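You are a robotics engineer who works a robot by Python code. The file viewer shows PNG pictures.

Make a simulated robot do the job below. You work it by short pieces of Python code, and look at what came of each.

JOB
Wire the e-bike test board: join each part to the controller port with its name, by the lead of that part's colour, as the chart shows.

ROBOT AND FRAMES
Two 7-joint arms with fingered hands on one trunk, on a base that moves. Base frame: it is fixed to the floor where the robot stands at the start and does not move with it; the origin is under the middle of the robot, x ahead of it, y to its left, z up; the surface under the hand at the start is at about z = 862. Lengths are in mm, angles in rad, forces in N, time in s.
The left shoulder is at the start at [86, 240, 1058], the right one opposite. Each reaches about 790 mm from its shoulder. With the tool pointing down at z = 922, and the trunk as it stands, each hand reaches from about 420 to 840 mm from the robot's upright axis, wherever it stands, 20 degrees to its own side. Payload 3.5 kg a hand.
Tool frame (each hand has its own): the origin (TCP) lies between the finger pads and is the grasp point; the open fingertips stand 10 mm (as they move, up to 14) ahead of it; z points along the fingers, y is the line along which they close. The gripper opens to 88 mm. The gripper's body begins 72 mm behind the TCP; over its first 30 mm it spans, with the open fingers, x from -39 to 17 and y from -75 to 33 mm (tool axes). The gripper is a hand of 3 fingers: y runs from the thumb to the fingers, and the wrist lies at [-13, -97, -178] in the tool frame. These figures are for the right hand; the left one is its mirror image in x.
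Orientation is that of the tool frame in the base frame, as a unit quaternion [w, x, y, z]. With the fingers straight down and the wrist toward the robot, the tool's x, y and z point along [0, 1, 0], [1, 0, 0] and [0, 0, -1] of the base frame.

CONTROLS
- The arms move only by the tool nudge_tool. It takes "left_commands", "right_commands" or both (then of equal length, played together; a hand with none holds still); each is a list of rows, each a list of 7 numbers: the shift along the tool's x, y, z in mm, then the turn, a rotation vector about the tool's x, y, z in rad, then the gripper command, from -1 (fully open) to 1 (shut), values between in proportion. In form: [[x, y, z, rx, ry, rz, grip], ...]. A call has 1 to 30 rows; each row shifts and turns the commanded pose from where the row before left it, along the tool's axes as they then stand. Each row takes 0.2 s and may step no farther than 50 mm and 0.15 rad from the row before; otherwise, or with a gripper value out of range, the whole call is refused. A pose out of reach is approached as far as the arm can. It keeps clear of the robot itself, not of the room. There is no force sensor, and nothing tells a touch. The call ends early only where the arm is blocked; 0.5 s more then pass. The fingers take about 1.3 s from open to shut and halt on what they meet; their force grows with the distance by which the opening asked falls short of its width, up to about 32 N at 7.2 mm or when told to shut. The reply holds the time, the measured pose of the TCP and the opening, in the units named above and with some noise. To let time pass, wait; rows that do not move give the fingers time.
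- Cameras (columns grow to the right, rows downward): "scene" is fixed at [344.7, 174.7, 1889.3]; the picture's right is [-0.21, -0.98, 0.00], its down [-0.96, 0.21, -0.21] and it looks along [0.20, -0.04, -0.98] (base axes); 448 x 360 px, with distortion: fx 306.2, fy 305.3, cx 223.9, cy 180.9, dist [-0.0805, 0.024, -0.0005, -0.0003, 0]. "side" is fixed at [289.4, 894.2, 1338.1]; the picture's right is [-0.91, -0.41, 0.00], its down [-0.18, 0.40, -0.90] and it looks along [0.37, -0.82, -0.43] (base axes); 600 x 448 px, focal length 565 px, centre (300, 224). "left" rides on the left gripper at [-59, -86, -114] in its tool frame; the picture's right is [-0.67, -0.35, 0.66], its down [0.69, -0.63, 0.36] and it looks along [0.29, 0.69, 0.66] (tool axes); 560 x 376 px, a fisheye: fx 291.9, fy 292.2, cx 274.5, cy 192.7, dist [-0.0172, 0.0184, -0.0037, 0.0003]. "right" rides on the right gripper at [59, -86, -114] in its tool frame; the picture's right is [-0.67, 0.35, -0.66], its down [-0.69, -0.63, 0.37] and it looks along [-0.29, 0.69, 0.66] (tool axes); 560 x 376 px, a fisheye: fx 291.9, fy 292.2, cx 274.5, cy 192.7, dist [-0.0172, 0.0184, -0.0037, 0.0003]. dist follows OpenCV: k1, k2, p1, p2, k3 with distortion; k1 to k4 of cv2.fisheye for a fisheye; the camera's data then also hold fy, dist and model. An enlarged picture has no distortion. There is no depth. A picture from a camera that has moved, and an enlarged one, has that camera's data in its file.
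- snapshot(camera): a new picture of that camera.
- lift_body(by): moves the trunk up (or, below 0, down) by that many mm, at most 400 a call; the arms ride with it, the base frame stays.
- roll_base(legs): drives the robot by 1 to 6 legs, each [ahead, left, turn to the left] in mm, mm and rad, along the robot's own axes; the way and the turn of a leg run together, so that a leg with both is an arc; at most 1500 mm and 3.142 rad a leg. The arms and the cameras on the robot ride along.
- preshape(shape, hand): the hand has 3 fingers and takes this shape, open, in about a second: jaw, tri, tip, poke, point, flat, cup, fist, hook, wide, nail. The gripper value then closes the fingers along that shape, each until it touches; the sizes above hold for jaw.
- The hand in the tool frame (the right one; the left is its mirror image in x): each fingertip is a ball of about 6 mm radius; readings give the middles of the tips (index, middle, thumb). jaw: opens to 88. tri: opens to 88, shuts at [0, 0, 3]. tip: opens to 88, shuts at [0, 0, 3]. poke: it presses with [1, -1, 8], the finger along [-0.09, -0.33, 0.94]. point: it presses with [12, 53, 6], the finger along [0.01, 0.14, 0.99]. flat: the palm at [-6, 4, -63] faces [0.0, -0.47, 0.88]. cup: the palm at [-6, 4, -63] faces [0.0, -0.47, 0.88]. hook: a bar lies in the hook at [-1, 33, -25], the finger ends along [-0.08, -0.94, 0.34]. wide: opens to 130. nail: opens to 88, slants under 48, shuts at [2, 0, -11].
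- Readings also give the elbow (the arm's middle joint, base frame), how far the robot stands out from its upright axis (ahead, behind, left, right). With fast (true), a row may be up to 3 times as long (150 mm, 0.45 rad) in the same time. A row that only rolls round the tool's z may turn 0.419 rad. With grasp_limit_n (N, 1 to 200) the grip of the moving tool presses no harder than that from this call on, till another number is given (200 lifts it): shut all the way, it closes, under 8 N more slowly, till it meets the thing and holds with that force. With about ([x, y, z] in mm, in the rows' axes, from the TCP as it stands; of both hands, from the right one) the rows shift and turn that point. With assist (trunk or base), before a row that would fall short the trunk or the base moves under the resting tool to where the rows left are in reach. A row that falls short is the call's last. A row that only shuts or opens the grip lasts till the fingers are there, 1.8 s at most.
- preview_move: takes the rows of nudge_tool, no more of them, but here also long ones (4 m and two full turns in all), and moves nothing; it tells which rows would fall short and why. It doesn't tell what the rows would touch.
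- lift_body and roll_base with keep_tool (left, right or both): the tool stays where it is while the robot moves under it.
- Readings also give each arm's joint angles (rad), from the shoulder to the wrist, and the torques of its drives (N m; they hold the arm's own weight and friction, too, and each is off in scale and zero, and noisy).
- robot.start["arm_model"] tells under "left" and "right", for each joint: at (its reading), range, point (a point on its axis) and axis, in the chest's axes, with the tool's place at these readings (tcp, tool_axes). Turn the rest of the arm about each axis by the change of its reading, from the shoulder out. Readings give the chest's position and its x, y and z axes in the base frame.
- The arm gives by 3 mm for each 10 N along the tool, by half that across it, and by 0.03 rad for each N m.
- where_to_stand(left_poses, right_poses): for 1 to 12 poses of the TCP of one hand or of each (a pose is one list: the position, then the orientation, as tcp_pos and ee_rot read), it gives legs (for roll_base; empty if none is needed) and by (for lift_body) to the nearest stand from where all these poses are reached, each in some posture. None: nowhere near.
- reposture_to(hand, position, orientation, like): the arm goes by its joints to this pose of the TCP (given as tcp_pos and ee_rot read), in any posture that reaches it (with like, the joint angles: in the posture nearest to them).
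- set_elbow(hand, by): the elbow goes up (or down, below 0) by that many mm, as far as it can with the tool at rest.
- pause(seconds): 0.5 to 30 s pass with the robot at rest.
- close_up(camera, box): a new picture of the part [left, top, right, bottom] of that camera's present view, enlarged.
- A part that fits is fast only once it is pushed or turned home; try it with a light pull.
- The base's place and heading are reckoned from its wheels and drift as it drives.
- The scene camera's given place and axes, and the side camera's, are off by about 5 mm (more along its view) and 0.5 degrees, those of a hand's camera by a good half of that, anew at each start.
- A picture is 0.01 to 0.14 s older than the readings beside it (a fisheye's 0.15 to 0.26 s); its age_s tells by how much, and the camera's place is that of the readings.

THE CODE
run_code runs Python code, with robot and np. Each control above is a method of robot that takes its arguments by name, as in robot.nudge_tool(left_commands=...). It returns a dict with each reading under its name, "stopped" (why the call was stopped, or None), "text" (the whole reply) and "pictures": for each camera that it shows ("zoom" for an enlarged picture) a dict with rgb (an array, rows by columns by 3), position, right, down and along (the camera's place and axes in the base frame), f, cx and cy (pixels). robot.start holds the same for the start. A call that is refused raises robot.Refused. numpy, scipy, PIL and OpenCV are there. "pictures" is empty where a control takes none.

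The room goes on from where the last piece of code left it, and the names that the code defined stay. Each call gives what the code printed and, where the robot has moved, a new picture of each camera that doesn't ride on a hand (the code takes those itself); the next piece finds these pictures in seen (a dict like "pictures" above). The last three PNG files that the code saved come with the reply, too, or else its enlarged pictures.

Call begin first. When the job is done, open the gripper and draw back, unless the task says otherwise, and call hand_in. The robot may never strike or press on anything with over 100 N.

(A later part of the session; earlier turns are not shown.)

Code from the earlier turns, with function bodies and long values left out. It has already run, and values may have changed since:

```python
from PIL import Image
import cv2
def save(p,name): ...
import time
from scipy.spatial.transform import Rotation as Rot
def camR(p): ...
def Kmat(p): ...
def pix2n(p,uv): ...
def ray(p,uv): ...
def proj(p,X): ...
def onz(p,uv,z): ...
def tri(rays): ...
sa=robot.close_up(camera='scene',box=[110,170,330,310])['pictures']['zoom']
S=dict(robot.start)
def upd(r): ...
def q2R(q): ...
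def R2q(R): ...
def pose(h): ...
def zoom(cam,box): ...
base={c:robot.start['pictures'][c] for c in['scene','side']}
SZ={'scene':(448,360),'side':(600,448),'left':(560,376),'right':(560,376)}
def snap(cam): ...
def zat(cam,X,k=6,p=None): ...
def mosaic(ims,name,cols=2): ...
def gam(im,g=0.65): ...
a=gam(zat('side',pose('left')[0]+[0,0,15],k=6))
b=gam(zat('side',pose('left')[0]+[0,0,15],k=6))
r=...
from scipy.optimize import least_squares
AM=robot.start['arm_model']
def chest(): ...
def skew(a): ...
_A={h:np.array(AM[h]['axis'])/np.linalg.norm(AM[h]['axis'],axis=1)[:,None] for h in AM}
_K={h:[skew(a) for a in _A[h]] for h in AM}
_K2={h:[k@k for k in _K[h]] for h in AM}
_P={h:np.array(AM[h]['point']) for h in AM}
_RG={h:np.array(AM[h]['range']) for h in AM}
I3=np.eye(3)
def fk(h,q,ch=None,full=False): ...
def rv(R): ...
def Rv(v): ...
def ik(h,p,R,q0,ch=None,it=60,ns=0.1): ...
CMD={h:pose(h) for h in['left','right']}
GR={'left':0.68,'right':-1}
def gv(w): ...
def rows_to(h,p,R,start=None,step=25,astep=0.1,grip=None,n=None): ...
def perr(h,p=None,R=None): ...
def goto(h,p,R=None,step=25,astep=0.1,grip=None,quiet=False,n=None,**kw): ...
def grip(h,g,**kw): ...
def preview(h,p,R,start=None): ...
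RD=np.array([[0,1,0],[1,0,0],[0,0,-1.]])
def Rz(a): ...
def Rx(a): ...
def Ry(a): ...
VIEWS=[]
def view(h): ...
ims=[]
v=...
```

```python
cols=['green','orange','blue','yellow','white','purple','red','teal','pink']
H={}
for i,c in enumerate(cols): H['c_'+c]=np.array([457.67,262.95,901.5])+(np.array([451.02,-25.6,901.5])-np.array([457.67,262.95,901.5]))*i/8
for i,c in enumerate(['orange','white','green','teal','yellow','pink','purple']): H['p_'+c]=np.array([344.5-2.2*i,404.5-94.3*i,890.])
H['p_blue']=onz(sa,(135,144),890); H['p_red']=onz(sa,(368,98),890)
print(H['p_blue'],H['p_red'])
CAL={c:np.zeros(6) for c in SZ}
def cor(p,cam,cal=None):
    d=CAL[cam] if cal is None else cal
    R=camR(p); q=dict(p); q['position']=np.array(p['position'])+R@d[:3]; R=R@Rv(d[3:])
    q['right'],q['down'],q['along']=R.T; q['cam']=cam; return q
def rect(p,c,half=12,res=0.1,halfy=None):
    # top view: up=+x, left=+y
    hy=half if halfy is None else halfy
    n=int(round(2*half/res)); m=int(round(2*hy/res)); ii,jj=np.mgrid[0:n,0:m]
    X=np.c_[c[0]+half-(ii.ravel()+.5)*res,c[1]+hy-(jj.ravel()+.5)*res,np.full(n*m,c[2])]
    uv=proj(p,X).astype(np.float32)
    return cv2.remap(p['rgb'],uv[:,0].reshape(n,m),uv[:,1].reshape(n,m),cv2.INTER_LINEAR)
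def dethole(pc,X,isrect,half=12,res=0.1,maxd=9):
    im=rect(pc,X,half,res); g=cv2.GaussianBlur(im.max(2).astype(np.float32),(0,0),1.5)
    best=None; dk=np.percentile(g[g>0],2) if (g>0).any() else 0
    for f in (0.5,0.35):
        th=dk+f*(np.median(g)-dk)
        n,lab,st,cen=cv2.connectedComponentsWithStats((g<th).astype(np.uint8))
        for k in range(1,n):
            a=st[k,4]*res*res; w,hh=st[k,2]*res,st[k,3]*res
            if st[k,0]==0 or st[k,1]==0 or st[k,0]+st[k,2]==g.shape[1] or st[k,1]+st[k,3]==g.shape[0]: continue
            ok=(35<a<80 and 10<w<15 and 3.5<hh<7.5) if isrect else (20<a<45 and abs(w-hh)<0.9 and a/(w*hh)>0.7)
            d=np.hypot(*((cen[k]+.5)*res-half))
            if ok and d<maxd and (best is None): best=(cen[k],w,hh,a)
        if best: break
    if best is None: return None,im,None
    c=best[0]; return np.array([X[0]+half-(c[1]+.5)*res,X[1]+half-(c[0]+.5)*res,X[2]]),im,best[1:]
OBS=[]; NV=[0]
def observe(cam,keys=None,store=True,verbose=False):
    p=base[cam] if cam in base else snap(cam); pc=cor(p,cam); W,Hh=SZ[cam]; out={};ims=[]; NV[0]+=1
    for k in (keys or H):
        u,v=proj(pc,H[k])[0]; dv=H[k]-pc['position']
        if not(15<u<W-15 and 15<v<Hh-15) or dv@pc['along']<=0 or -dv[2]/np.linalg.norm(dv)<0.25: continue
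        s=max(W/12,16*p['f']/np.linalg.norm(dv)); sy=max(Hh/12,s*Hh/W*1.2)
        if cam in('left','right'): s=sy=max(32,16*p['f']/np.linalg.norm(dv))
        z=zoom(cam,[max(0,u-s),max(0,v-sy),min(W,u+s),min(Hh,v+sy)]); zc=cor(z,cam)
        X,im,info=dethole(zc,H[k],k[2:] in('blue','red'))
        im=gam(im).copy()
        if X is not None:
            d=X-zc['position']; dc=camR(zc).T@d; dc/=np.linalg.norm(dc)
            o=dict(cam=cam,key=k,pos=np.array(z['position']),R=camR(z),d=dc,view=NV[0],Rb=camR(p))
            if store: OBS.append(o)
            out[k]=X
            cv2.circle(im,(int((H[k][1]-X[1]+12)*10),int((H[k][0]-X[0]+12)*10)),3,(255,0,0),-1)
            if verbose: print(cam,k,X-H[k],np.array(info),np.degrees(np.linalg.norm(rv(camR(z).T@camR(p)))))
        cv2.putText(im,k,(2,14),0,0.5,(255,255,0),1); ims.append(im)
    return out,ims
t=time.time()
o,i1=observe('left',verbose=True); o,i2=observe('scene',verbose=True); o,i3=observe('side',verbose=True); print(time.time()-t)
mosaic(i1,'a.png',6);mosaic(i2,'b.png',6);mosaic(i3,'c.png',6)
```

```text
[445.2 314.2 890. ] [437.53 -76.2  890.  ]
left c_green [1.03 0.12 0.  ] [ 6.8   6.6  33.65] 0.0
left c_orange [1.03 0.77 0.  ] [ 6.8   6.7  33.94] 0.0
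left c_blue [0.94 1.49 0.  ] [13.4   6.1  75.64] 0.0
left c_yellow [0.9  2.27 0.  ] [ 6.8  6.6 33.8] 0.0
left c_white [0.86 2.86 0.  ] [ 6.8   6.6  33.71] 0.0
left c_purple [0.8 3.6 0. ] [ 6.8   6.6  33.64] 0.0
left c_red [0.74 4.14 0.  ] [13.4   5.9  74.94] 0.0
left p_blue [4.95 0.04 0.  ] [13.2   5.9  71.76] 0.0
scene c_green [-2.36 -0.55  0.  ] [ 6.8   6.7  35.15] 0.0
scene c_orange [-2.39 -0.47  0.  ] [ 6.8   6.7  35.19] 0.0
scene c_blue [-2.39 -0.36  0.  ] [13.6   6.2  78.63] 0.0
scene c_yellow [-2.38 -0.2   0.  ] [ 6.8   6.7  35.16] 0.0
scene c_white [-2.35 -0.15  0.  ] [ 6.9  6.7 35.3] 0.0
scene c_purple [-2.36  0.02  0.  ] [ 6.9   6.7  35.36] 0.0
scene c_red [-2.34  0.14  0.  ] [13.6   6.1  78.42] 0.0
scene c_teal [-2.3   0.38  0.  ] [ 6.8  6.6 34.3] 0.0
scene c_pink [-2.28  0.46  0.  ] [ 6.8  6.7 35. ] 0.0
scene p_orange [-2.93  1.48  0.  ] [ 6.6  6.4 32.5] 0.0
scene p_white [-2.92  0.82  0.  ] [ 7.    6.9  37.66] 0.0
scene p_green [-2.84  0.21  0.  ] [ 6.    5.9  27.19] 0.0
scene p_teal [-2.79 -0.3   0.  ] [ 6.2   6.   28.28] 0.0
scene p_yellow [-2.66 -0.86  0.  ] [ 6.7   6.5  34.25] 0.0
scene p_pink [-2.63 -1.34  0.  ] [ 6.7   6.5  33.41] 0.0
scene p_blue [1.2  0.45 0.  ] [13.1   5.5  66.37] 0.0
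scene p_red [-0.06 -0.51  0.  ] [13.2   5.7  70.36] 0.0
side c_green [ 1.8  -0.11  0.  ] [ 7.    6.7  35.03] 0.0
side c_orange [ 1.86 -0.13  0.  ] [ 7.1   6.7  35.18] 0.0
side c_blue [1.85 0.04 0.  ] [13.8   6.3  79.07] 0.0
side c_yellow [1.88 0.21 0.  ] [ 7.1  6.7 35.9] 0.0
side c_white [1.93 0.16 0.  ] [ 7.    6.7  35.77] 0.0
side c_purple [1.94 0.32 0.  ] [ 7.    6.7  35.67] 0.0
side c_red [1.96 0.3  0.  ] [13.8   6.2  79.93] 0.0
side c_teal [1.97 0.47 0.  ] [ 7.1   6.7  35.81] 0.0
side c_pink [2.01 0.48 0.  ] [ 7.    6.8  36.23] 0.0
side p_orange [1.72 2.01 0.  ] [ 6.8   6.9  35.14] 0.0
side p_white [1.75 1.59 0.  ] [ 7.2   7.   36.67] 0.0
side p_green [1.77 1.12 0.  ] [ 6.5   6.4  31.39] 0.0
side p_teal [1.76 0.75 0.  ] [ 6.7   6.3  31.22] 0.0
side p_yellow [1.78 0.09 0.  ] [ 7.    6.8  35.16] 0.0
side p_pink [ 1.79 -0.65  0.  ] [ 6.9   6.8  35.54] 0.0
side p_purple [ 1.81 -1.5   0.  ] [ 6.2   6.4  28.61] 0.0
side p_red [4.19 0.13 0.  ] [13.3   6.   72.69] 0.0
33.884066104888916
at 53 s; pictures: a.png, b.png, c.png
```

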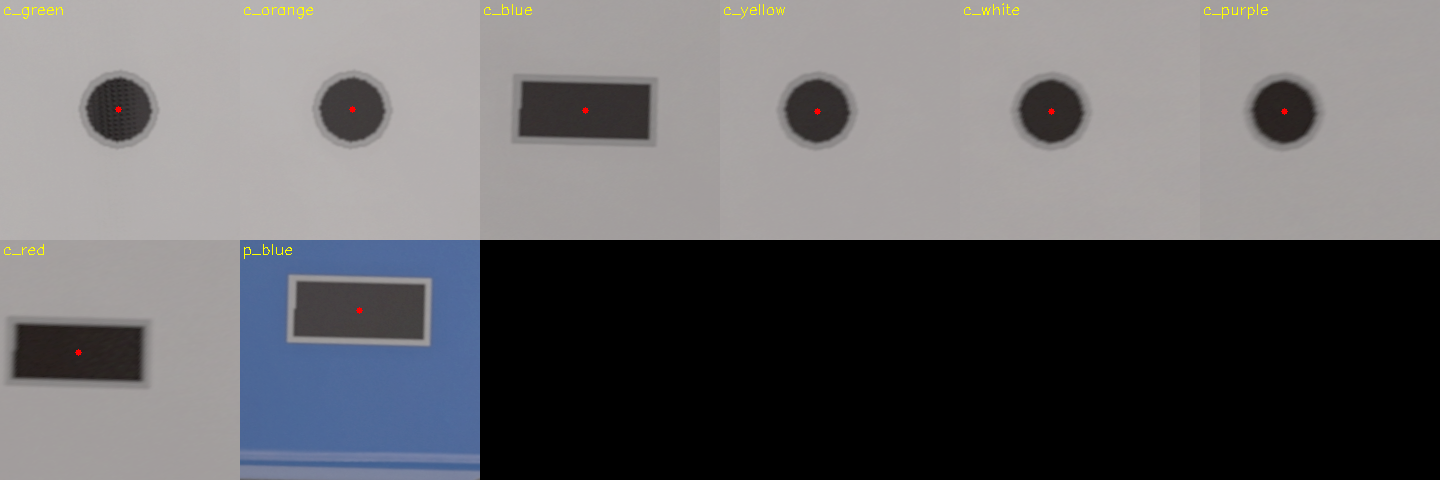

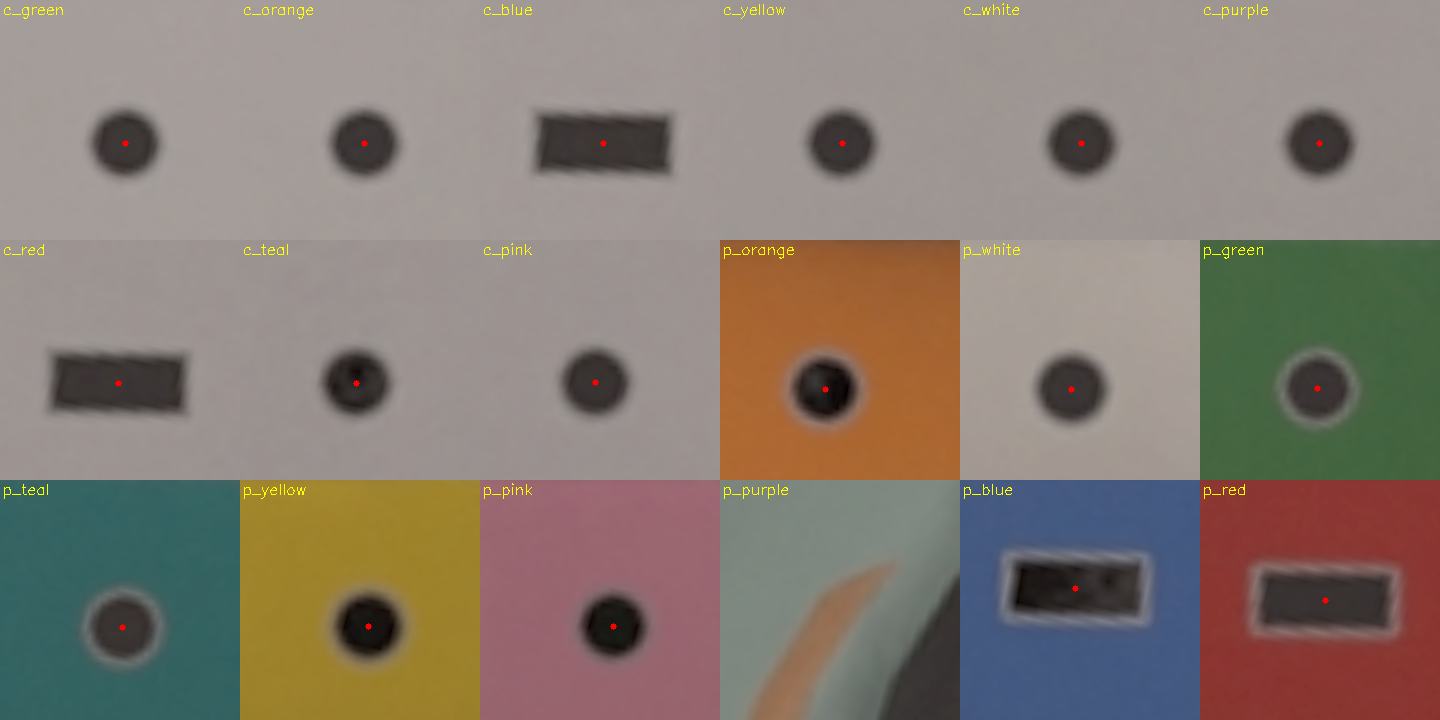

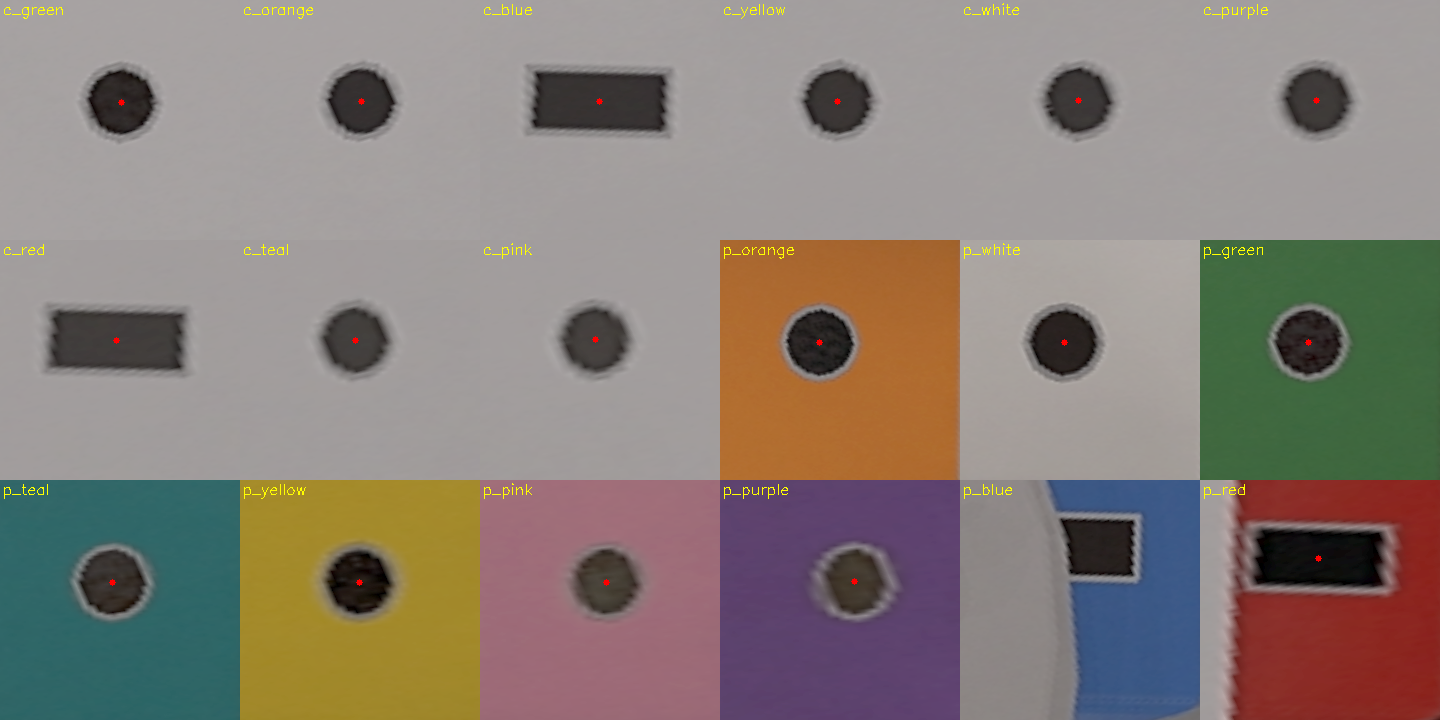

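```python
def Rpick(az,a,s):
    # az: azimuth (deg) of pin direction; a: tilt of tool z toward pin; s: sign of tool x along pin direction
    d=np.array([np.cos(np.radians(az)),np.sin(np.radians(az)),0]); a=np.radians(a)
    z=np.array([0,0,-1])*np.cos(a)+d*np.sin(a); x=s*(d*np.cos(a)+np.array([0,0,1])*np.sin(a))
    return np.c_[x,np.cross(z,x),z]
def Rins(az,a,s):
    # same grasp turned about tool y till pin points down; az = pin azimuth before the turn; hand leans toward az
    R=Rpick(az,a,s); d=np.array([np.cos(np.radians(az)),np.sin(np.radians(az)),0])
    return Rv(np.cross(d,[0,0,-1])*np.pi/2)@R
Q0={'left':np.array(AM['left']['at']),'right':np.array(AM['left']['at'])*np.array([1,1,1,1,1,1,1])}
rng=np.random.default_rng(0)
def ikall(h,p,R,n=8,ch=None):
    sols=[]
    for i in range(n):
        q0=rng.uniform(*_RG[h].T*0.8) if i else np.array(S[h+'_joint angles'])
        q,e,m,pts=ik(h,np.array(p,float),R,q0,ch,it=40)
        if e<2: sols.append((m,q,pts))
    return sols
t=time.time()
for name,p,fn in [('pick550,240',(550,240,862),Rpick),('pick750,300',(750,300,862),Rpick),('ins455,150',(455,150,916),Rins),('ins340,215',(340,215,905),Rins)]:
    for s in(-1,1):
        row=[]
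        for az in range(-180,180,45):
            so=[x for x in ikall('left',p,fn(az,45,s),5) if x[2][3][2]>1000]
            row.append('%4d:%.2f'%(az,max([x[0] for x in so])) if so else '%4d: -  '%az)
        print(name,s,' '.join(row))
print(time.time()-t)
```

```text
pick550,240 -1 -180: -   -135:0.23  -90:0.32  -45: -      0: -     45: -     90:0.23  135: -  
pick550,240 1 -180:0.23 -135: -    -90:0.50  -45:0.65    0:0.47   45:0.26   90:0.01  135:0.20
pick750,300 -1 -180: -   -135: -    -90:0.16  -45:0.30    0: -     45: -     90: -    135: -  
pick750,300 1 -180: -   -135: -    -90: -    -45: -      0: -     45:0.20   90:0.61  135: -  
ins455,150 -1 -180:0.12 -135: -    -90: -    -45: -      0:0.30   45:0.32   90:0.89  135:0.42
ins455,150 1 -180: -   -135: -    -90:0.37  -45: -      0:0.86   45:0.39   90:0.16  135: -  
ins340,215 -1 -180: -   -135: -    -90: -    -45:0.26    0: -     45:0.53   90:0.14  135: -  
ins340,215 1 -180: -   -135: -    -90:0.34  -45:0.56    0:0.08   45:0.31   90: -    135: -  
8.539364576339722
at 53 s; pictures: none, as the robot has not moved
```

```python
def settle(): upd(robot.pause(seconds=0.5))
for p,R in [((470,200,1020),Rz(-50)@RD),((430,230,1020),Rz(-80)@RD),((430,230,1030),Rz(-30)@Rx(-25)@RD),((400,330,1030),Rz(10)@Ry(15)@RD),((400,380,1030),Rz(-70)@Ry(10)@RD)]:
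    t=preview('left',np.array(p),R); print(t.split('\n')[0])
    if not t.startswith('every'): continue
    goto('left',p,R); settle(); o,ims=observe('left'); print({k:(v-H[k]).round(1)[:2].tolist() for k,v in o.items()}); print(S['chest position'],S['left_joint angles'])
```

```text
every row is in reach
left at [ 470.   199.2 1019.8] err [ 0.  -0.8 -0.2] [ 0.44 -0.21  0.24] w 14.4
{'c_green': [-0.5, -3.7], 'c_orange': [-0.4, -2.8], 'c_blue': [-0.4, -1.9], 'c_yellow': [-0.4, -1.0], 'c_white': [-0.4, -0.3], 'c_purple': [-0.4, 0.6], 'c_red': [-0.4, 1.3], 'c_teal': [-0.3, 2.1], 'c_pink': [-0.3, 2.9], 'p_green': [1.6, -1.8], 'p_teal': [1.6, -0.5], 'p_yellow': [1.6, 0.8], 'p_pink': [1.5, 1.7], 'p_red': [2.2, 2.6]}
[45.8, 0.2, 1066.1] [-0.281, 2.318, 0.723, 1.997, 2.539, -0.833, 0.012]
every row is in reach
left at [ 430.8  230.4 1020.4] err [0.8 0.4 0.4] [-0.33 -0.14  0.1 ] w 14.4
{'c_green': [-1.5, -2.2], 'c_orange': [-1.5, -1.2], 'c_blue': [-1.5, -0.3], 'c_yellow': [-1.5, 0.8], 'c_white': [-1.4, 1.7], 'c_purple': [-1.4, 2.7], 'c_red': [-1.4, 3.6], 'c_teal': [-1.4, 4.7], 'c_pink': [-1.4, 5.6], 'p_white': [1.0, -2.0], 'p_green': [1.0, -0.3], 'p_teal': [1.0, 1.6], 'p_yellow': [1.0, 3.3], 'p_pink': [1.0, 4.9], 'p_purple': [1.0, 6.5]}
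[47.5, 1.4, 1066.1] [-0.586, 2.154, 1.045, 1.915, 2.868, -1.23, -0.527]
every row is in reach
left at [ 430.5  230.1 1029.7] err [ 0.5  0.1 -0.3] [ 0.19 -0.12 -0.2 ] w 14.4
{'c_green': [-0.7, -2.5], 'c_orange': [-0.6, -1.7], 'c_blue': [-0.6, -0.9], 'c_yellow': [-0.6, -0.1], 'c_white': [-0.5, 0.6], 'c_purple': [-0.5, 1.4], 'c_red': [-0.4, 2.0], 'c_teal': [-0.4, 2.8], 'c_pink': [-0.4, 3.4], 'p_green': [1.3, -0.8], 'p_teal': [1.3, 0.5], 'p_yellow': [1.3, 1.6], 'p_pink': [1.2, 2.6], 'p_purple': [1.3, 3.1], 'p_red': [2.1, 3.2]}
[47.3, 1.4, 1066.1] [-0.426, 1.988, 0.909, 2.049, 2.595, -1.007, 0.436]
every row is in reach
left at [ 399.3  331.2 1030.6] err [-0.7  1.2  0.6] [ 0.24 -0.05 -0.13] w 14.4
{'c_green': [-1.5, -0.3], 'c_orange': [-1.5, 0.7], 'c_blue': [-1.5, 1.5], 'c_yellow': [-1.4, 2.5], 'c_white': [-1.3, 3.3], 'c_purple': [-1.3, 4.1], 'c_red': [-1.2, 4.8], 'p_orange': [0.8, -2.0], 'p_white': [0.8, -0.0], 'p_green': [0.8, 1.7], 'p_blue': [2.3, -0.7]}
[47.2, 1.4, 1066.1] [-0.274, 1.932, 0.972, 2.14, 2.347, -1.813, 1.52]
every row is in reach
left at [ 401.5  380.8 1030.1] err [1.5 0.8 0.1] [ 0.22 -0.45  0.07] w 14.4
{'c_green': [-1.0, -0.0], 'c_orange': [-1.0, 0.7], 'c_blue': [-1.0, 1.4], 'c_yellow': [-1.0, 2.2], 'c_white': [-0.9, 2.9], 'c_purple': [-1.0, 3.8], 'c_red': [-1.0, 4.4], 'c_teal': [-1.0, 5.4], 'c_pink': [-1.0, 5.9], 'p_orange': [0.7, -0.7], 'p_white': [0.7, 0.6], 'p_green': [0.7, 1.7], 'p_teal': [0.7, 2.9], 'p_blue': [2.7, 0.0]}
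[45.1, 1.2, 1069.6] [-0.239, 1.841, 0.81, 1.829, 2.8, -1.768, -0.251]
at 67 s; pictures: scene, side, 207_zoom.png, 208_zoom.png, 209_zoom.png
```

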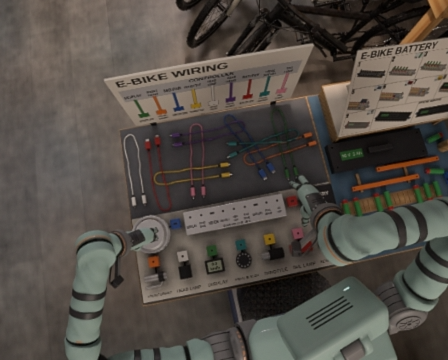

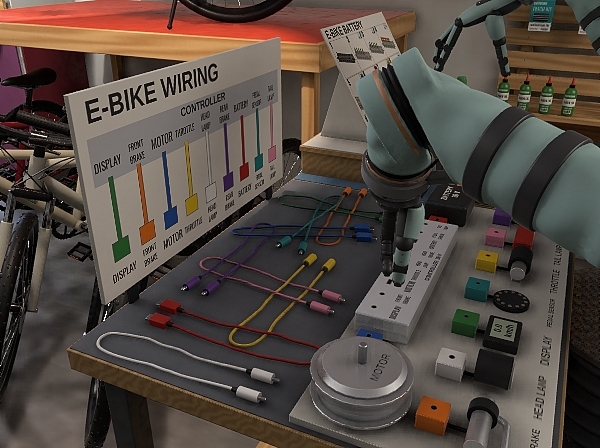

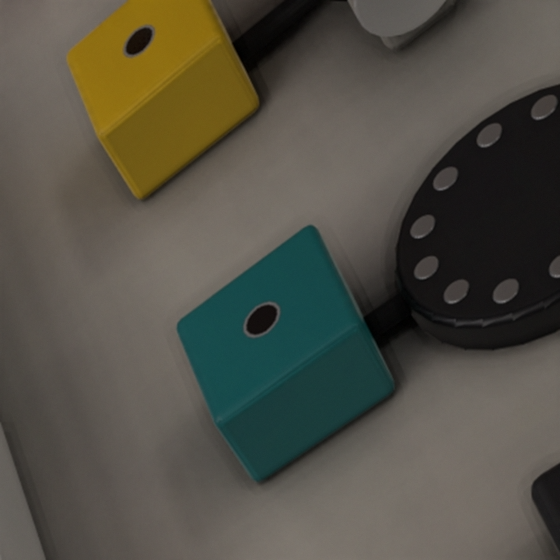

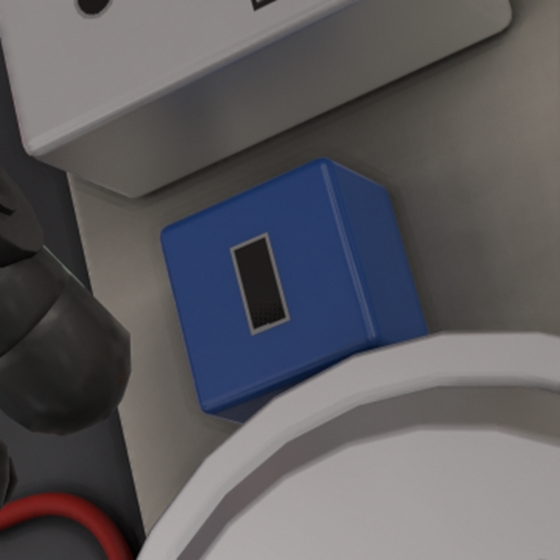

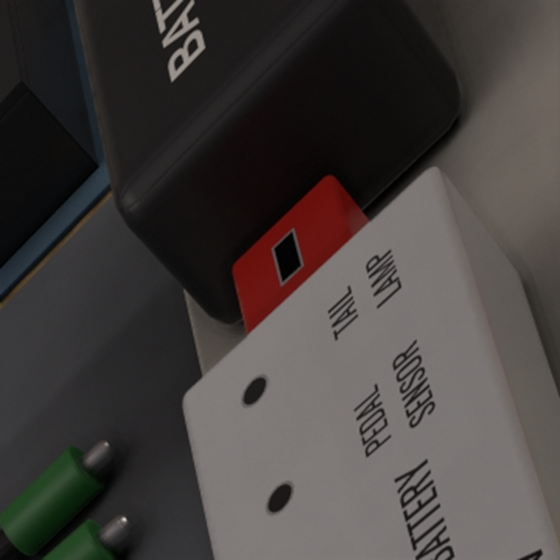

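```python
o,ims=observe('right'); print({k:(v-H[k]).round(1)[:2].tolist() for k,v in o.items()})
for p,R in [((440,-80,1060),RD),((470,-60,1030),Rz(40)@RD),((430,-100,1030),Rz(70)@RD),((450,-150,1040),Rz(30)@Rx(20)@RD),((420,-200,1040),Rz(10)@Ry(15)@RD),((480,-300,1100),Rz(30)@RD)]:
    t=preview('right',np.array(p),R); print(t)
    if not t.startswith('every'): continue
    goto('right',p,R); settle(); o,ims=observe('right'); print({k:(v-H[k]).round(1)[:2].tolist() for k,v in o.items()}); print(S['chest position'],S['right_joint angles'])
mosaic([gam(snap('right'))],'a.png',1)
```

```text
{'c_yellow': [-6.5, -5.6], 'c_white': [-6.6, -5.0], 'c_purple': [-6.7, -4.4], 'c_red': [-6.8, -3.6], 'c_teal': [-6.9, -2.8], 'c_pink': [-7.0, -2.1], 'p_teal': [-5.2, -5.1], 'p_yellow': [-5.3, -4.2], 'p_pink': [-5.4, -2.9], 'p_red': [-4.8, -2.2]}
every row is in reach
right fingertips at the last pose, as now bent (base frame): [[489.0, -76.0, 1059.0], [490.0, -90.0, 1058.0], [390.0, -82.0, 1060.0]]
right at [ 439.3  -80.9 1060.9] err [-0.7 -0.9  0.9] [0.   0.16 0.  ] w 87.3
{'c_teal': [-6.1, -4.8], 'c_pink': [-6.2, -3.9], 'p_pink': [-3.7, -4.6], 'p_red': [-3.8, -3.7]}
[45.3, 1.0, 1069.6] [2.347, 1.143, -1.452, 2.222, -2.135, 1.752, -2.075]
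every row is in reach
right fingertips at the last pose, as now bent (base frame): [[504.0, -26.0, 1029.0], [514.0, -36.0, 1028.0], [432.0, -94.0, 1030.0]]
right at [ 469.4  -60.9 1031.6] err [-0.6 -0.9  1.6] [ 0.21 -0.1  -0.16] w 87.3
{'c_pink': [-5.1, -7.4], 'p_pink': [-2.9, -8.1]}
[45.5, 0.8, 1069.6] [2.082, 1.208, -1.356, 2.128, -1.916, 1.25, -2.691]
right hand would fall short: row 1 (row 1: joint 7 at its end (1 is at the shoulder); short by 30.0 mm and 0.297 rad; another posture of the arm reaches the last pose; with assist the robot looks for a place from which the rows are in reach)
right fingertips at the last pose, as now bent (base frame): [[442.0, -54.0, 1029.0], [455.0, -58.0, 1028.0], [413.0, -149.0, 1030.0]]
every row is in reach
right fingertips at the last pose, as now bent (base frame): [[490.0, -122.0, 1041.0], [497.0, -133.0, 1035.0], [406.0, -176.0, 1040.0]]
right at [ 450.5 -151.6 1041.2] err [ 0.5 -1.6  1.2] [-0.1  -0.28  0.17] w 87.3
{}
[45.0, 0.6, 1068.7] [1.852, 1.609, -1.215, 2.19, -1.515, 1.075, -2.798]
every row is in reach
right fingertips at the last pose, as now bent (base frame): [[465.0, -189.0, 1026.0], [468.0, -202.0, 1025.0], [372.0, -210.0, 1053.0]]
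right at [ 418.6 -201.2 1041.2] err [-1.4 -1.2  1.2] [ 0.08 -0.07 -0.11] w 87.3
{'p_purple': [-5.6, -6.7]}
[45.0, 0.7, 1068.7] [2.098, 1.546, -1.319, 2.238, -1.887, 1.73, -2.66]
right hand would fall short: row 1 (row 1: joint 7 at its end (1 is at the shoulder); short by 64.0 mm and 0.209 rad; another posture of the arm reaches the last pose; with assist the robot looks for a place from which the rows are in reach)
right fingertips at the last pose, as now bent (base frame): [[520.0, -273.0, 1099.0], [527.0, -284.0, 1098.0], [436.0, -327.0, 1100.0]]
at 76 s; pictures: scene, side, a.png
```

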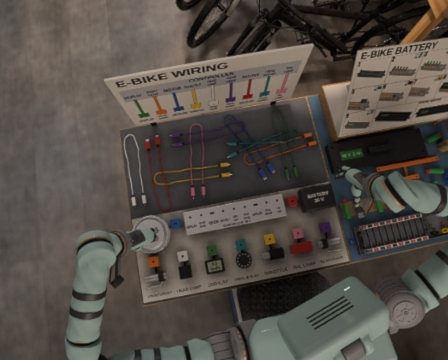

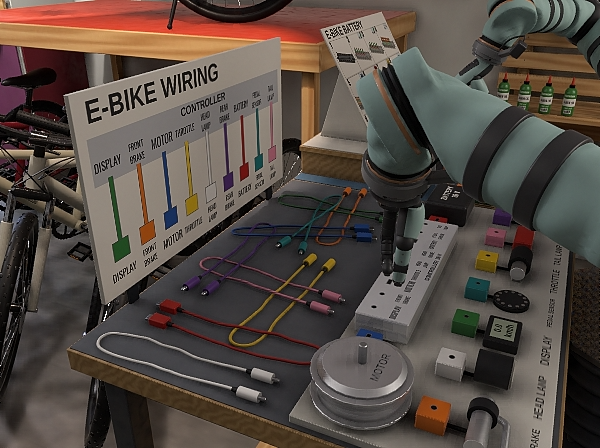

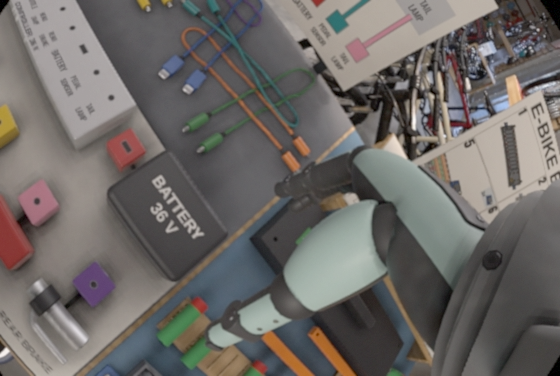

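```python
CAMS=['scene','side','left','right']
VOFF={}
def BA(sv=0.5,sr=0.001,verbose=True):
    keys=list(H); views=sorted({o['view'] for o in OBS if o['cam'] in('left','right')})
    ki=np.array([keys.index(o['key']) for o in OBS]); ci=np.array([CAMS.index(o['cam']) for o in OBS])
    vi=np.array([views.index(o['view']) if o['view'] in views else len(views) for o in OBS])
    pos=np.array([o['pos'] for o in OBS]);Rs=np.array([o['R'] for o in OBS]);ds=np.array([o['d'] for o in OBS])
    isc=np.array([k[0]=='c' for k in keys]); isp=np.array([k[0]=='p' for k in keys])
    def un(x): return x[:24].reshape(4,6),x[24:24+3*len(keys)].reshape(-1,3),np.r_[x[24+3*len(keys):].reshape(-1,6),np.zeros((1,6))]
    def res(x,raw=False):
        c,X,v=un(x)
        o=pos+np.einsum('nij,nj->ni',Rs,c[ci,:3])+v[vi,:3]
        d=Rot.from_rotvec(v[vi,3:]).apply(np.einsum('nij,nj->ni',Rs,Rot.from_rotvec(c[ci,3:]).apply(ds)))
        e=np.cross(X[ki]-o,d)
        if raw: return e
        sg=np.array([[5]*3+[.009]*3]*2+[[3]*3+[.005]*3]*2)
        return np.r_[e.ravel()/0.08,(c/sg).ravel(),(v[:-1]/([sv]*3+[sr]*3)).ravel(),(X[isc,2]-X[isc,2].mean())/0.03,(X[isp,2]-X[isp,2].mean())/0.1]
    x0=np.r_[np.ravel([CAL[c] for c in CAMS]),np.ravel([H[k] for k in keys]),np.zeros(6*len(views))]
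    s=least_squares(res,x0,x_scale='jac'); c,X,v=un(s.x); e=np.linalg.norm(res(s.x,True),axis=1)
    for i,k in enumerate(CAMS): CAL[k]=c[i]; print(k,c[i,:3],np.degrees(c[i,3:]),'rms',np.sqrt((e[ci==i]**2).mean()).round(3),e[ci==i].max().round(2))
    for i,k in enumerate(keys): H[k]=X[i]
    if verbose:
        for i,k in enumerate(keys): print(k,X[i])
    for i,k in enumerate(views): print(k,[o['cam'] for o in OBS if o['view']==k][0],v[i,:3],np.degrees(v[i,3:]))
BA()
o,ims=observe('right'); print({k:(v-H[k]).round(1)[:2].tolist() for k,v in o.items()})
o,ims=observe('scene',['p_purple'])
```

```text
scene [-0.75  0.74  1.47] [0.13 0.15 0.08] rms 0.033 0.07
side [ 2.39  2.01 -2.29] [-0.08  0.01  0.13] rms 0.016 0.03
left [ 1.62 -0.64 -2.57] [-0.06 -0.09  0.13] rms 0.034 0.09
right [ 0.53 -4.82 -0.33] [-0.05  0.28 -0.18] rms 0.035 0.05
c_green [457.23 260.65 896.43]
c_orange [456.37 224.52 896.44]
c_blue [455.45 188.41 896.44]
c_yellow [454.59 152.38 896.44]
c_white [453.72 116.23 896.45]
c_purple [452.82  80.18 896.43]
c_red [451.95  44.05 896.45]
c_teal [451.05   8.07 896.44]
c_pink [450.19 -28.05 896.44]
p_orange [343.42 404.87 884.35]
p_white [341.07 309.63 884.36]
p_green [338.75 214.36 884.37]
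p_teal [336.42 119.13 884.31]
p_yellow [334.11  23.88 884.29]
p_pink [331.75 -71.36 884.3 ]
p_purple [ 329.45 -166.53  884.36]
p_blue [448.5  313.01 884.35]
p_red [438.9  -80.05 884.39]
1 left [ 0.05 -0.64 -0.43] [-0.01  0.    0.06]
4 left [ 0.09 -0.03 -0.08] [ 0.03 -0.03 -0.02]
5 left [ 0.23 -0.32  0.63] [-0.02  0.03 -0.03]
6 left [-0.02  0.22 -0.34] [ 0.03  0.03 -0.03]
7 left [-0.2  -0.18  0.87] [ 0.02 -0.    0.  ]
8 left [-0.15  0.46 -0.57] [-0.04  0.02 -0.01]
9 right [-0.23  0.2   0.43] [0.   0.01 0.01]
10 right [-0.62  0.17  0.35] [ 0.01  0.04 -0.03]
11 right [ 0.37  0.29 -0.79] [ 0.01 -0.02  0.02]
13 right [ 0.51 -0.19 -0.04] [-0.01 -0.03  0.  ]
{'c_purple': [-0.7, 1.3], 'c_red': [-0.6, 1.2], 'c_teal': [-0.5, 1.0], 'c_pink': [-0.5, 0.9], 'p_pink': [-0.8, 0.6], 'p_purple': [-0.7, 0.3], 'p_red': [-0.5, 0.8]}
at 76 s; pictures: 295_zoom.png, 296_zoom.png, 297_zoom.png
```

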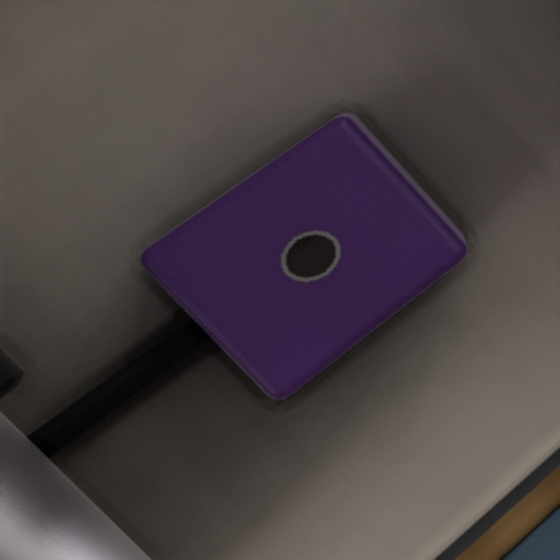

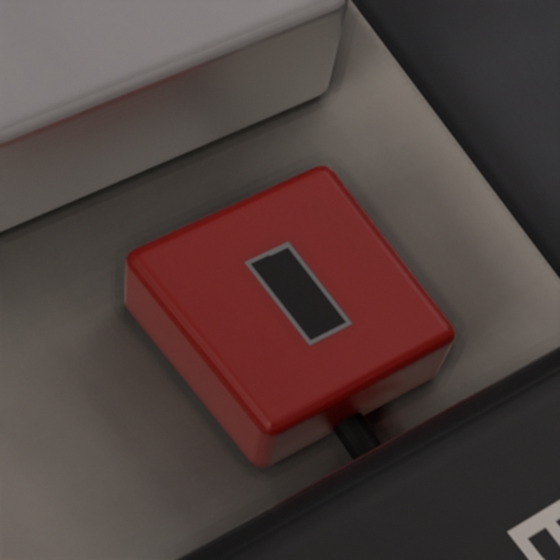

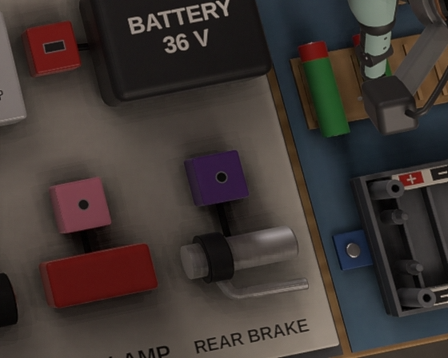

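```python
BA(verbose=False)
def Z(cam,X,k=6,p=None):
    if p is None: p=base[cam] if cam in base else snap(cam)
    u,v=proj(cor(p,cam),X)[0]; W,Hh=SZ[cam]; w,h=W/k,Hh/k
    u=min(max(u,w/2),W-w/2); v=min(max(v,h/2),Hh-h/2)
    return cor(zoom(cam,[u-w/2,v-h/2,u+w/2,v+h/2]),cam)
def top(x0,x1,y0,y1,z=858,res=0.6,k=5,name='a.png',g=0.6,grid=50):
    c=np.array([(x0+x1)/2,(y0+y1)/2,z]); hx,hy=(x1-x0)/2,(y1-y0)/2
    uv=proj(cor(base['scene'],'scene'),[[x,y,z] for x in(x0,x1) for y in(y0,y1)])
    (u0,v0),(u1,v1)=uv.min(0),uv.max(0); w,h=448/k,360/k
    nu=int(np.ceil((u1-u0)/(w*.93)));nv=int(np.ceil((v1-v0)/(h*.93))); out=None
    for i in range(nu):
        for j in range(nv):
            u=u0+(u1-u0)*(i+.5)/nu; v=v0+(v1-v0)*(j+.5)/nv
            u=min(max(u,w/2),448-w/2); v=min(max(v,h/2),360-h/2)
            p=cor(zoom('scene',[u-w/2,v-h/2,u+w/2,v+h/2]),'scene'); im=rect(p,c,hx,res,hy)
            q=dict(p);q['rgb']=np.full(p['rgb'].shape,255,np.uint8); m=rect(q,c,hx,res,hy)[...,0]==255
            if out is None: out=np.zeros_like(im)
            out[m]=im[m]
    raw=out; out=gam(out,g).copy()
    for x in np.arange(np.ceil(x0/grid)*grid,x1,grid):
        r=int((x1-x)/res); cv2.line(out,(0,r),(8,r),(255,255,0),1); cv2.putText(out,'%d'%x,(10,r+4),0,0.4,(255,255,0),1)
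        for y in np.arange(np.ceil(y0/grid)*grid,y1,grid): cv2.circle(out,(int((y1-y)/res),r),1,(255,255,0),-1)
    for y in np.arange(np.ceil(y0/grid)*grid,y1,grid):
        cc=int((y1-y)/res); cv2.line(out,(cc,0),(cc,8),(255,255,0),1); cv2.putText(out,'%d'%y,(cc-12,20),0,0.4,(255,255,0),1)
    if name: Image.fromarray(out).save(name)
    return raw
_=top(480,830,-300,480,res=0.5,k=6)
```

```text
scene [-1.07  0.49  1.82] [0.11 0.16 0.08] rms 0.03 0.07
side [ 2.42  1.61 -1.87] [-0.08  0.01  0.12] rms 0.016 0.03
left [ 1.31 -0.72 -2.82] [-0.06 -0.08  0.12] rms 0.034 0.09
right [ 0.79 -5.5  -0.1 ] [-0.11  0.23 -0.18] rms 0.037 0.07
1 left [ 0.04 -0.68 -0.44] [-0.    0.    0.06]
4 left [ 0.12  0.06 -0.06] [ 0.03 -0.03 -0.02]
5 left [ 0.25 -0.28  0.64] [-0.03  0.03 -0.03]
6 left [-0.03  0.13 -0.3 ] [ 0.03  0.03 -0.03]
7 left [-0.2  -0.18  0.87] [ 0.03 -0.    0.  ]
8 left [-0.11  0.43 -0.58] [-0.04  0.02 -0.01]
9 right [-0.3   0.23  0.53] [0.   0.01 0.04]
10 right [-0.77  0.26  0.47] [ 0.01  0.05 -0.02]
11 right [ 0.35  0.29 -0.66] [ 0.01 -0.02  0.03]
13 right [ 0.34 -0.13 -0.03] [-0.01 -0.02  0.  ]
14 right [ 0.34 -0.15 -0.42] [-0.02 -0.02 -0.04]
at 76 s; pictures: a.png
```

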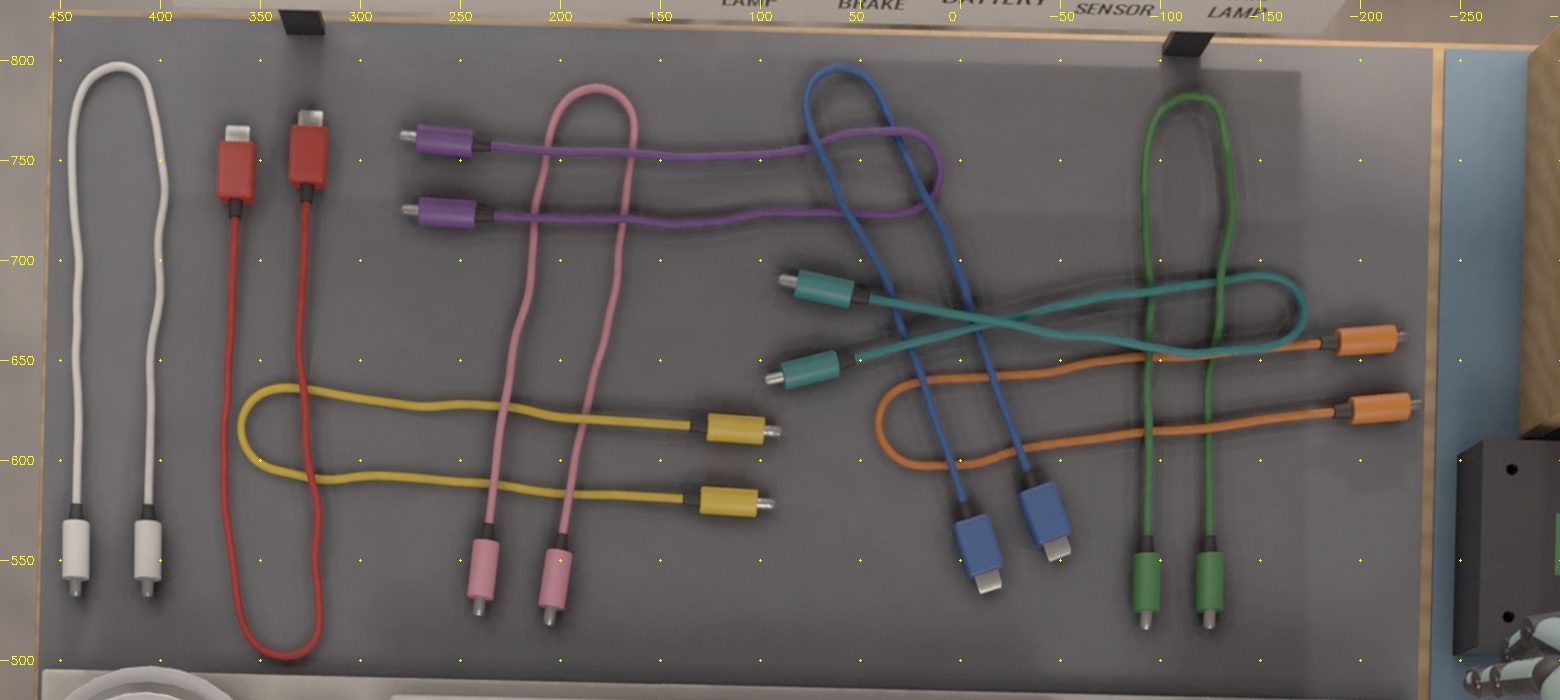

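```python
from scipy.spatial import ConvexHull
from scipy.ndimage import map_coordinates, gaussian_filter1d
DIM=dict(r=7.,L=14.5,rp=2.8,lp=9.5,w=9.,t=5.,LR=15.,bw=6.,bt=2.3,lb=8.5)
def ring(r,t,n=32):
    a=np.arange(n)*2*np.pi/n; return np.c_[np.full(n,t),r*np.cos(a),r*np.sin(a)]
def quad(w,h,t): return np.array([[t,a*w,b*h] for a in(-1,1) for b in(-1,1)],float)
def model(isrect,D=None):
    D=D or DIM
    # plug frame: x along pin, y = wide direction, origin = body centre
    if not isrect:
        return [np.r_[ring(D['r'],-D['L']),ring(D['r'],D['L'])], np.r_[ring(D['rp'],D['L']),ring(D['rp'],D['L']+D['lp']-1.5),ring(D['rp']-1.0,D['L']+D['lp'])], np.r_[ring(4,-D['L']),ring(2.8,-D['L']-8)]]
    return [np.r_[quad(D['w'],D['t'],-D['LR']),quad(D['w'],D['t'],D['LR'])], np.r_[quad(D['bw'],D['bt'],D['LR']),quad(D['bw'],D['bt'],D['LR']+D['lb']-1.2),quad(D['bw']-.8,D['bt']-.8,D['LR']+D['lb'])], np.r_[ring(4,-D['LR']),ring(2.8,-D['LR']-8)]]
def contour(p,c,R,parts,ds=1.0):
    hulls=[];uvs=[]
    for V in parts:
        uv=proj(p,V@R.T+c); hv=ConvexHull(uv).vertices; hulls.append(hv);uvs.append(uv)
    out=[]; sc=p['f']/np.linalg.norm(c-p['position'])
    for k in (0,1):
        uv=uvs[k];hv=hulls[k]; a=uv[hv]; b=np.roll(a,-1,0); L=np.linalg.norm(b-a,axis=1); cs=np.r_[0,np.cumsum(L)]
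        for s in np.arange(0.3*ds*sc,cs[-1],ds*sc*(1 if k==0 else .7)):
            i=np.searchsorted(cs,s)-1; f=(s-cs[i])/L[i]; q=a[i]+f*(b[i]-a[i]); t=(b[i]-a[i])/L[i]; n=np.array([t[1],-t[0]])
            if any(cv2.pointPolygonTest(uvs[j][hulls[j]].astype(np.float32),(float(q[0]),float(q[1])),True)>-0.6*sc for j in range(len(parts)) if j!=k and not(k==1 and j==2)): continue
            out.append((k,hv[i],hv[(i+1)%len(hv)],f,q[0],q[1],n[0],n[1]))
    return np.array(out),sc,[u[h] for u,h in zip(uvs,hulls)]
COLR={'white':(150,145,142),'red':(125,35,30),'yellow':(150,125,25),'pink':(165,85,105),'purple':(75,35,105),'blue':(30,55,110),'teal':(20,90,90),'green':(35,85,35),'orange':(175,85,30)}
def colmatch(px,col):
    px=px+3.; ref=np.array(COLR[col],float)+3
    cs=(px@ref)/np.linalg.norm(px,axis=-1)/np.linalg.norm(ref); ang=np.degrees(np.arccos(np.clip(cs,-1,1)))
    if col=='white': return np.clip((px.mean(-1)-55)/30,0,1)*(ang<9)
    g=np.degrees(np.arccos(ref.sum()/np.sqrt(3)/np.linalg.norm(ref)))
    return np.clip((max(0.75*g,11)-ang)/3,0,1)
def edges(p,C,sc,col,rad,occ=None):
    if 'f32' not in p: p['f32']=cv2.GaussianBlur(p['rgb'].astype(np.float32),(0,0),0.8)
    im=p['f32']; st=max(0.5,sc*0.08); n=int((rad+1.2)*sc/st); s=np.arange(-n,n+1)*st
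    acc=0
    for o in(-0.35,0,0.35):
        U=C[:,4:5]+C[:,6:7]*s+C[:,7:8]*o*sc; V=C[:,5:6]+C[:,7:8]*s-C[:,6:7]*o*sc
        acc=acc+cv2.remap(im,U.astype(np.float32),V.astype(np.float32),cv2.INTER_LINEAR,borderMode=cv2.BORDER_REPLICATE)/3
    sg=max(1.0,0.15*sc)/st
    lg=np.sqrt(acc+5)*16
    chroma=acc/(acc.sum(-1,keepdims=True)+15)
    G=np.linalg.norm(gaussian_filter1d(lg,sg,axis=1,order=1),axis=2)*sg*2.5
    Gc=np.linalg.norm(gaussian_filter1d(chroma,sg,axis=1,order=1),axis=2)*sg*2.5*400
    m=colmatch(acc,col); k=int(0.7*sc/st)+1
    mi=np.roll(m,k,1); mo=np.roll(m,-k,1)
    body=(C[:,0]==0)[:,None]
    if col=='white': sco=np.where(body,np.minimum(G,40)*(0.1+mi)*(1+G/200),np.minimum(G,40)*(1+G/200))
    else: sco=np.where(body,(0.3*G+Gc)*mi*(1.05-mo),np.minimum(G,40)*(1+G/200))
    sco=sco*np.exp(-0.5*(s/sc/rad)**2)*(np.abs(s)<=rad*sc)
    i=np.clip(sco.argmax(1),1,len(s)-2); j=np.arange(len(C)); E=(G if col=='white' else np.where(body,G+0.5*Gc,G))
    for _ in range(3): i=np.clip(i+np.where(E[j,i+1]>E[j,i],1,np.where(E[j,i-1]>E[j,i],-1,0)),1,len(s)-2)
    a,b,c_=E[j,i-1],E[j,i],E[j,i+1]; off=np.clip(0.5*(a-c_)/np.minimum(a-2*b+c_,-1e-6),-.5,.5)
    d=s[i]+off*st; w=np.clip((sco.max(1)-3)/10,0,1)
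    hh,ww=im.shape[:2]; w=w*(C[:,4]>3)*(C[:,4]<ww-4)*(C[:,5]>3)*(C[:,5]<hh-4)
    return d,w
def occluded(p,X,caps):
    # X points hidden by capsules (a,b,r)
    o=p['position']; D=X-o; L=np.linalg.norm(D,axis=1); D=D/L[:,None]; m=np.zeros(len(X),bool)
    for a,b,r in caps:
        for f in np.linspace(0,1,max(2,int(np.linalg.norm(b-a)/3))):
            q=a+f*(b-a)-o; t=D@q; m|=(np.linalg.norm(q-t[:,None]*D,axis=1)<r)&(t<L+3)
    return m
def fitplug(ps,c,R,col,rads=(4,3,2,1.2,0.8,0.6),caps=(),prior=(5,5,5,.3,.3,.3),free=(),D=None,flat=None):
    isrect=col in('blue','red'); D=dict(D or DIM); c=np.array(c,float); c0=c.copy();R0=R.copy()
    for rad in rads:
        parts=model(isrect,D); data=[]
        for p in ps:
            C,sc,_=contour(p,c,R,parts); d,w=edges(p,C,sc,col,rad)
            off=np.r_[0,np.cumsum([len(v) for v in parts])][C[:,0].astype(int)]; ia=off+C[:,1].astype(int); ib=off+C[:,2].astype(int); V=np.vstack(parts)
            if len(caps): w=w*~occluded(p,(V[ia]*(1-C[:,3:4])+V[ib]*C[:,3:4])@R.T+c,caps)
            data.append((p,ia,ib,C[:,3:4],C[:,4:6]+C[:,6:8]*d[:,None],C[:,6:8],w,sc))
        def un(x):
            D2=dict(D)
            for i,k in enumerate(free): D2[k]=D[k]+x[6+i]
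            return c+x[:3],R@Rv(x[3:6]*[isrect,1,1]),D2
        def res(x,raw=False):
            cc,RR,D2=un(x); V=np.vstack(model(isrect,D2) if free else parts); out=[]
            for p,ia,ib,f,q,n,w,sc in data:
                uv=proj(p,V@RR.T+cc); e=(((uv[ia]*(1-f)+uv[ib]*f)-q)*n).sum(1)/sc
                if raw: out.append(e)
                else:
                    s=0.1+0.2*rad; out.append(np.sign(e)*np.sqrt(w*np.log1p((e/s)**2))*s/0.15)
            if raw: return out
            ex=[(cc[2]-flat)/0.02,RR[2,0]/0.002] if flat is not None else []
            return np.r_[np.concatenate(out),np.r_[cc-c0,rv(R0.T@RR)]/prior,x[3]*(not isrect),x[6:]*0.1,ex]
        s=least_squares(res,np.zeros(6+len(free)),x_scale=[1,1,1,.05,.05,.05]+[1]*len(free),max_nfev=12); es=res(s.x,True); c,R,D=un(s.x)
    info=[]
    for e,dt in zip(es,data):
        p=dt[0]; good=(dt[6]>0.3)&(np.abs(e)<0.35); p['pts']=dt[4][good]; info.append('%d/%d'%(good.sum(),len(e)))
    return c,R,info,D
def draw(p,c,R,col,size=300,half=36,D=None,extra=(),g=0.6):
    parts=model(col in('blue','red'),D); C,sc,hl=contour(p,c,R,parts); u=proj(p,c)[0]; k=size/(2*half*sc)
    M=np.array([[k,0,size/2-k*u[0]],[0,k,size/2-k*u[1]]]); im=cv2.warpAffine(gam(p,g),M,(size,size),flags=cv2.INTER_AREA if k<1 else cv2.INTER_CUBIC)
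    T=lambda q:np.round((np.array(q)@M[:,:2].T+M[:,2])*16).astype(np.int32)
    ov=im.copy()
    for h in hl[:2]: cv2.polylines(ov,[T(h)],True,(0,255,255),1,cv2.LINE_AA,4)
    im=cv2.addWeighted(im,0.5,ov,0.5,0)
    for q in p.get('pts',[]): x,y=(T(q)+8)//16; im[max(y,0):y+1,max(x,0):x+1]=(255,0,0)
    for X in extra: cv2.circle(im,tuple(int(v) for v in T(proj(p,X)[0])),24,(0,255,0),1,cv2.LINE_AA,4)
    cv2.putText(im,p.get('cam',''),(2,12),0,0.45,(255,255,0),1); return im
def Rflat(az): return Rz(az)
ims=[]
for c0 in [(555,442,858),(555,406,858)]:
    ps=[Z('scene',c0),Z('side',c0)]
    c,R,info,D=fitplug(ps,c0,Rflat(180),'white',free=('r','L','rp','lp')); print(c,R[:,0],info,{k:round(v,2) for k,v in D.items()})
    ims+=[draw(p,c,R,'white',400,D=D) for p in ps]
for c0,az,col in [((744,362,857),0,'red'),((557,-9,857),195,'blue')]:
    ps=[Z('scene',c0),Z('side',c0)]
    c,R,info,D=fitplug(ps,c0,Rflat(az),col,free=('w','t','LR','bw','bt','lb')); print(c,R[:,0],R[:,1],info,{k:round(v,2) for k,v in D.items()})
    ims+=[draw(p,c,R,col,400,D=D) for p in ps]
mosaic(ims,'a.png',4)
```

```text
[555.05 442.22 857.09] [-1.    0.01 -0.  ] ['90/95', '85/92'] {'r': np.float64(6.47), 'L': np.float64(13.79), 'rp': np.float64(2.62), 'lp': np.float64(8.45), 'w': 9.0, 't': 5.0, 'LR': 15.0, 'bw': 6.0, 'bt': 2.3, 'lb': 8.5}
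[554.71 406.23 857.17] [-1.    0.01 -0.  ] ['91/95', '84/92'] {'r': np.float64(6.47), 'L': np.float64(13.84), 'rp': np.float64(2.63), 'lp': np.float64(8.42), 'w': 9.0, 't': 5.0, 'LR': 15.0, 'bw': 6.0, 'bt': 2.3, 'lb': 8.5}
[744.47 361.95 856.97] [ 1.   -0.03  0.01] [ 0.03  1.   -0.04] ['102/110', '87/100'] {'r': 7.0, 'L': 14.5, 'rp': 2.8, 'lp': 9.5, 'w': np.float64(8.55), 't': np.float64(5.1), 'LR': np.float64(13.28), 'bw': np.float64(6.06), 'bt': np.float64(-0.29), 'lb': np.float64(9.4)}
[557.14  -9.41 856.77] [-0.96 -0.29 -0.01] [ 0.29 -0.95 -0.08] ['99/110', '70/109'] {'r': 7.0, 'L': 14.5, 'rp': 2.8, 'lp': 9.5, 'w': np.float64(7.74), 't': np.float64(6.17), 'LR': np.float64(13.9), 'bw': np.float64(5.46), 'bt': np.float64(2.78), 'lb': np.float64(9.19)}
at 76 s; pictures: a.png
```

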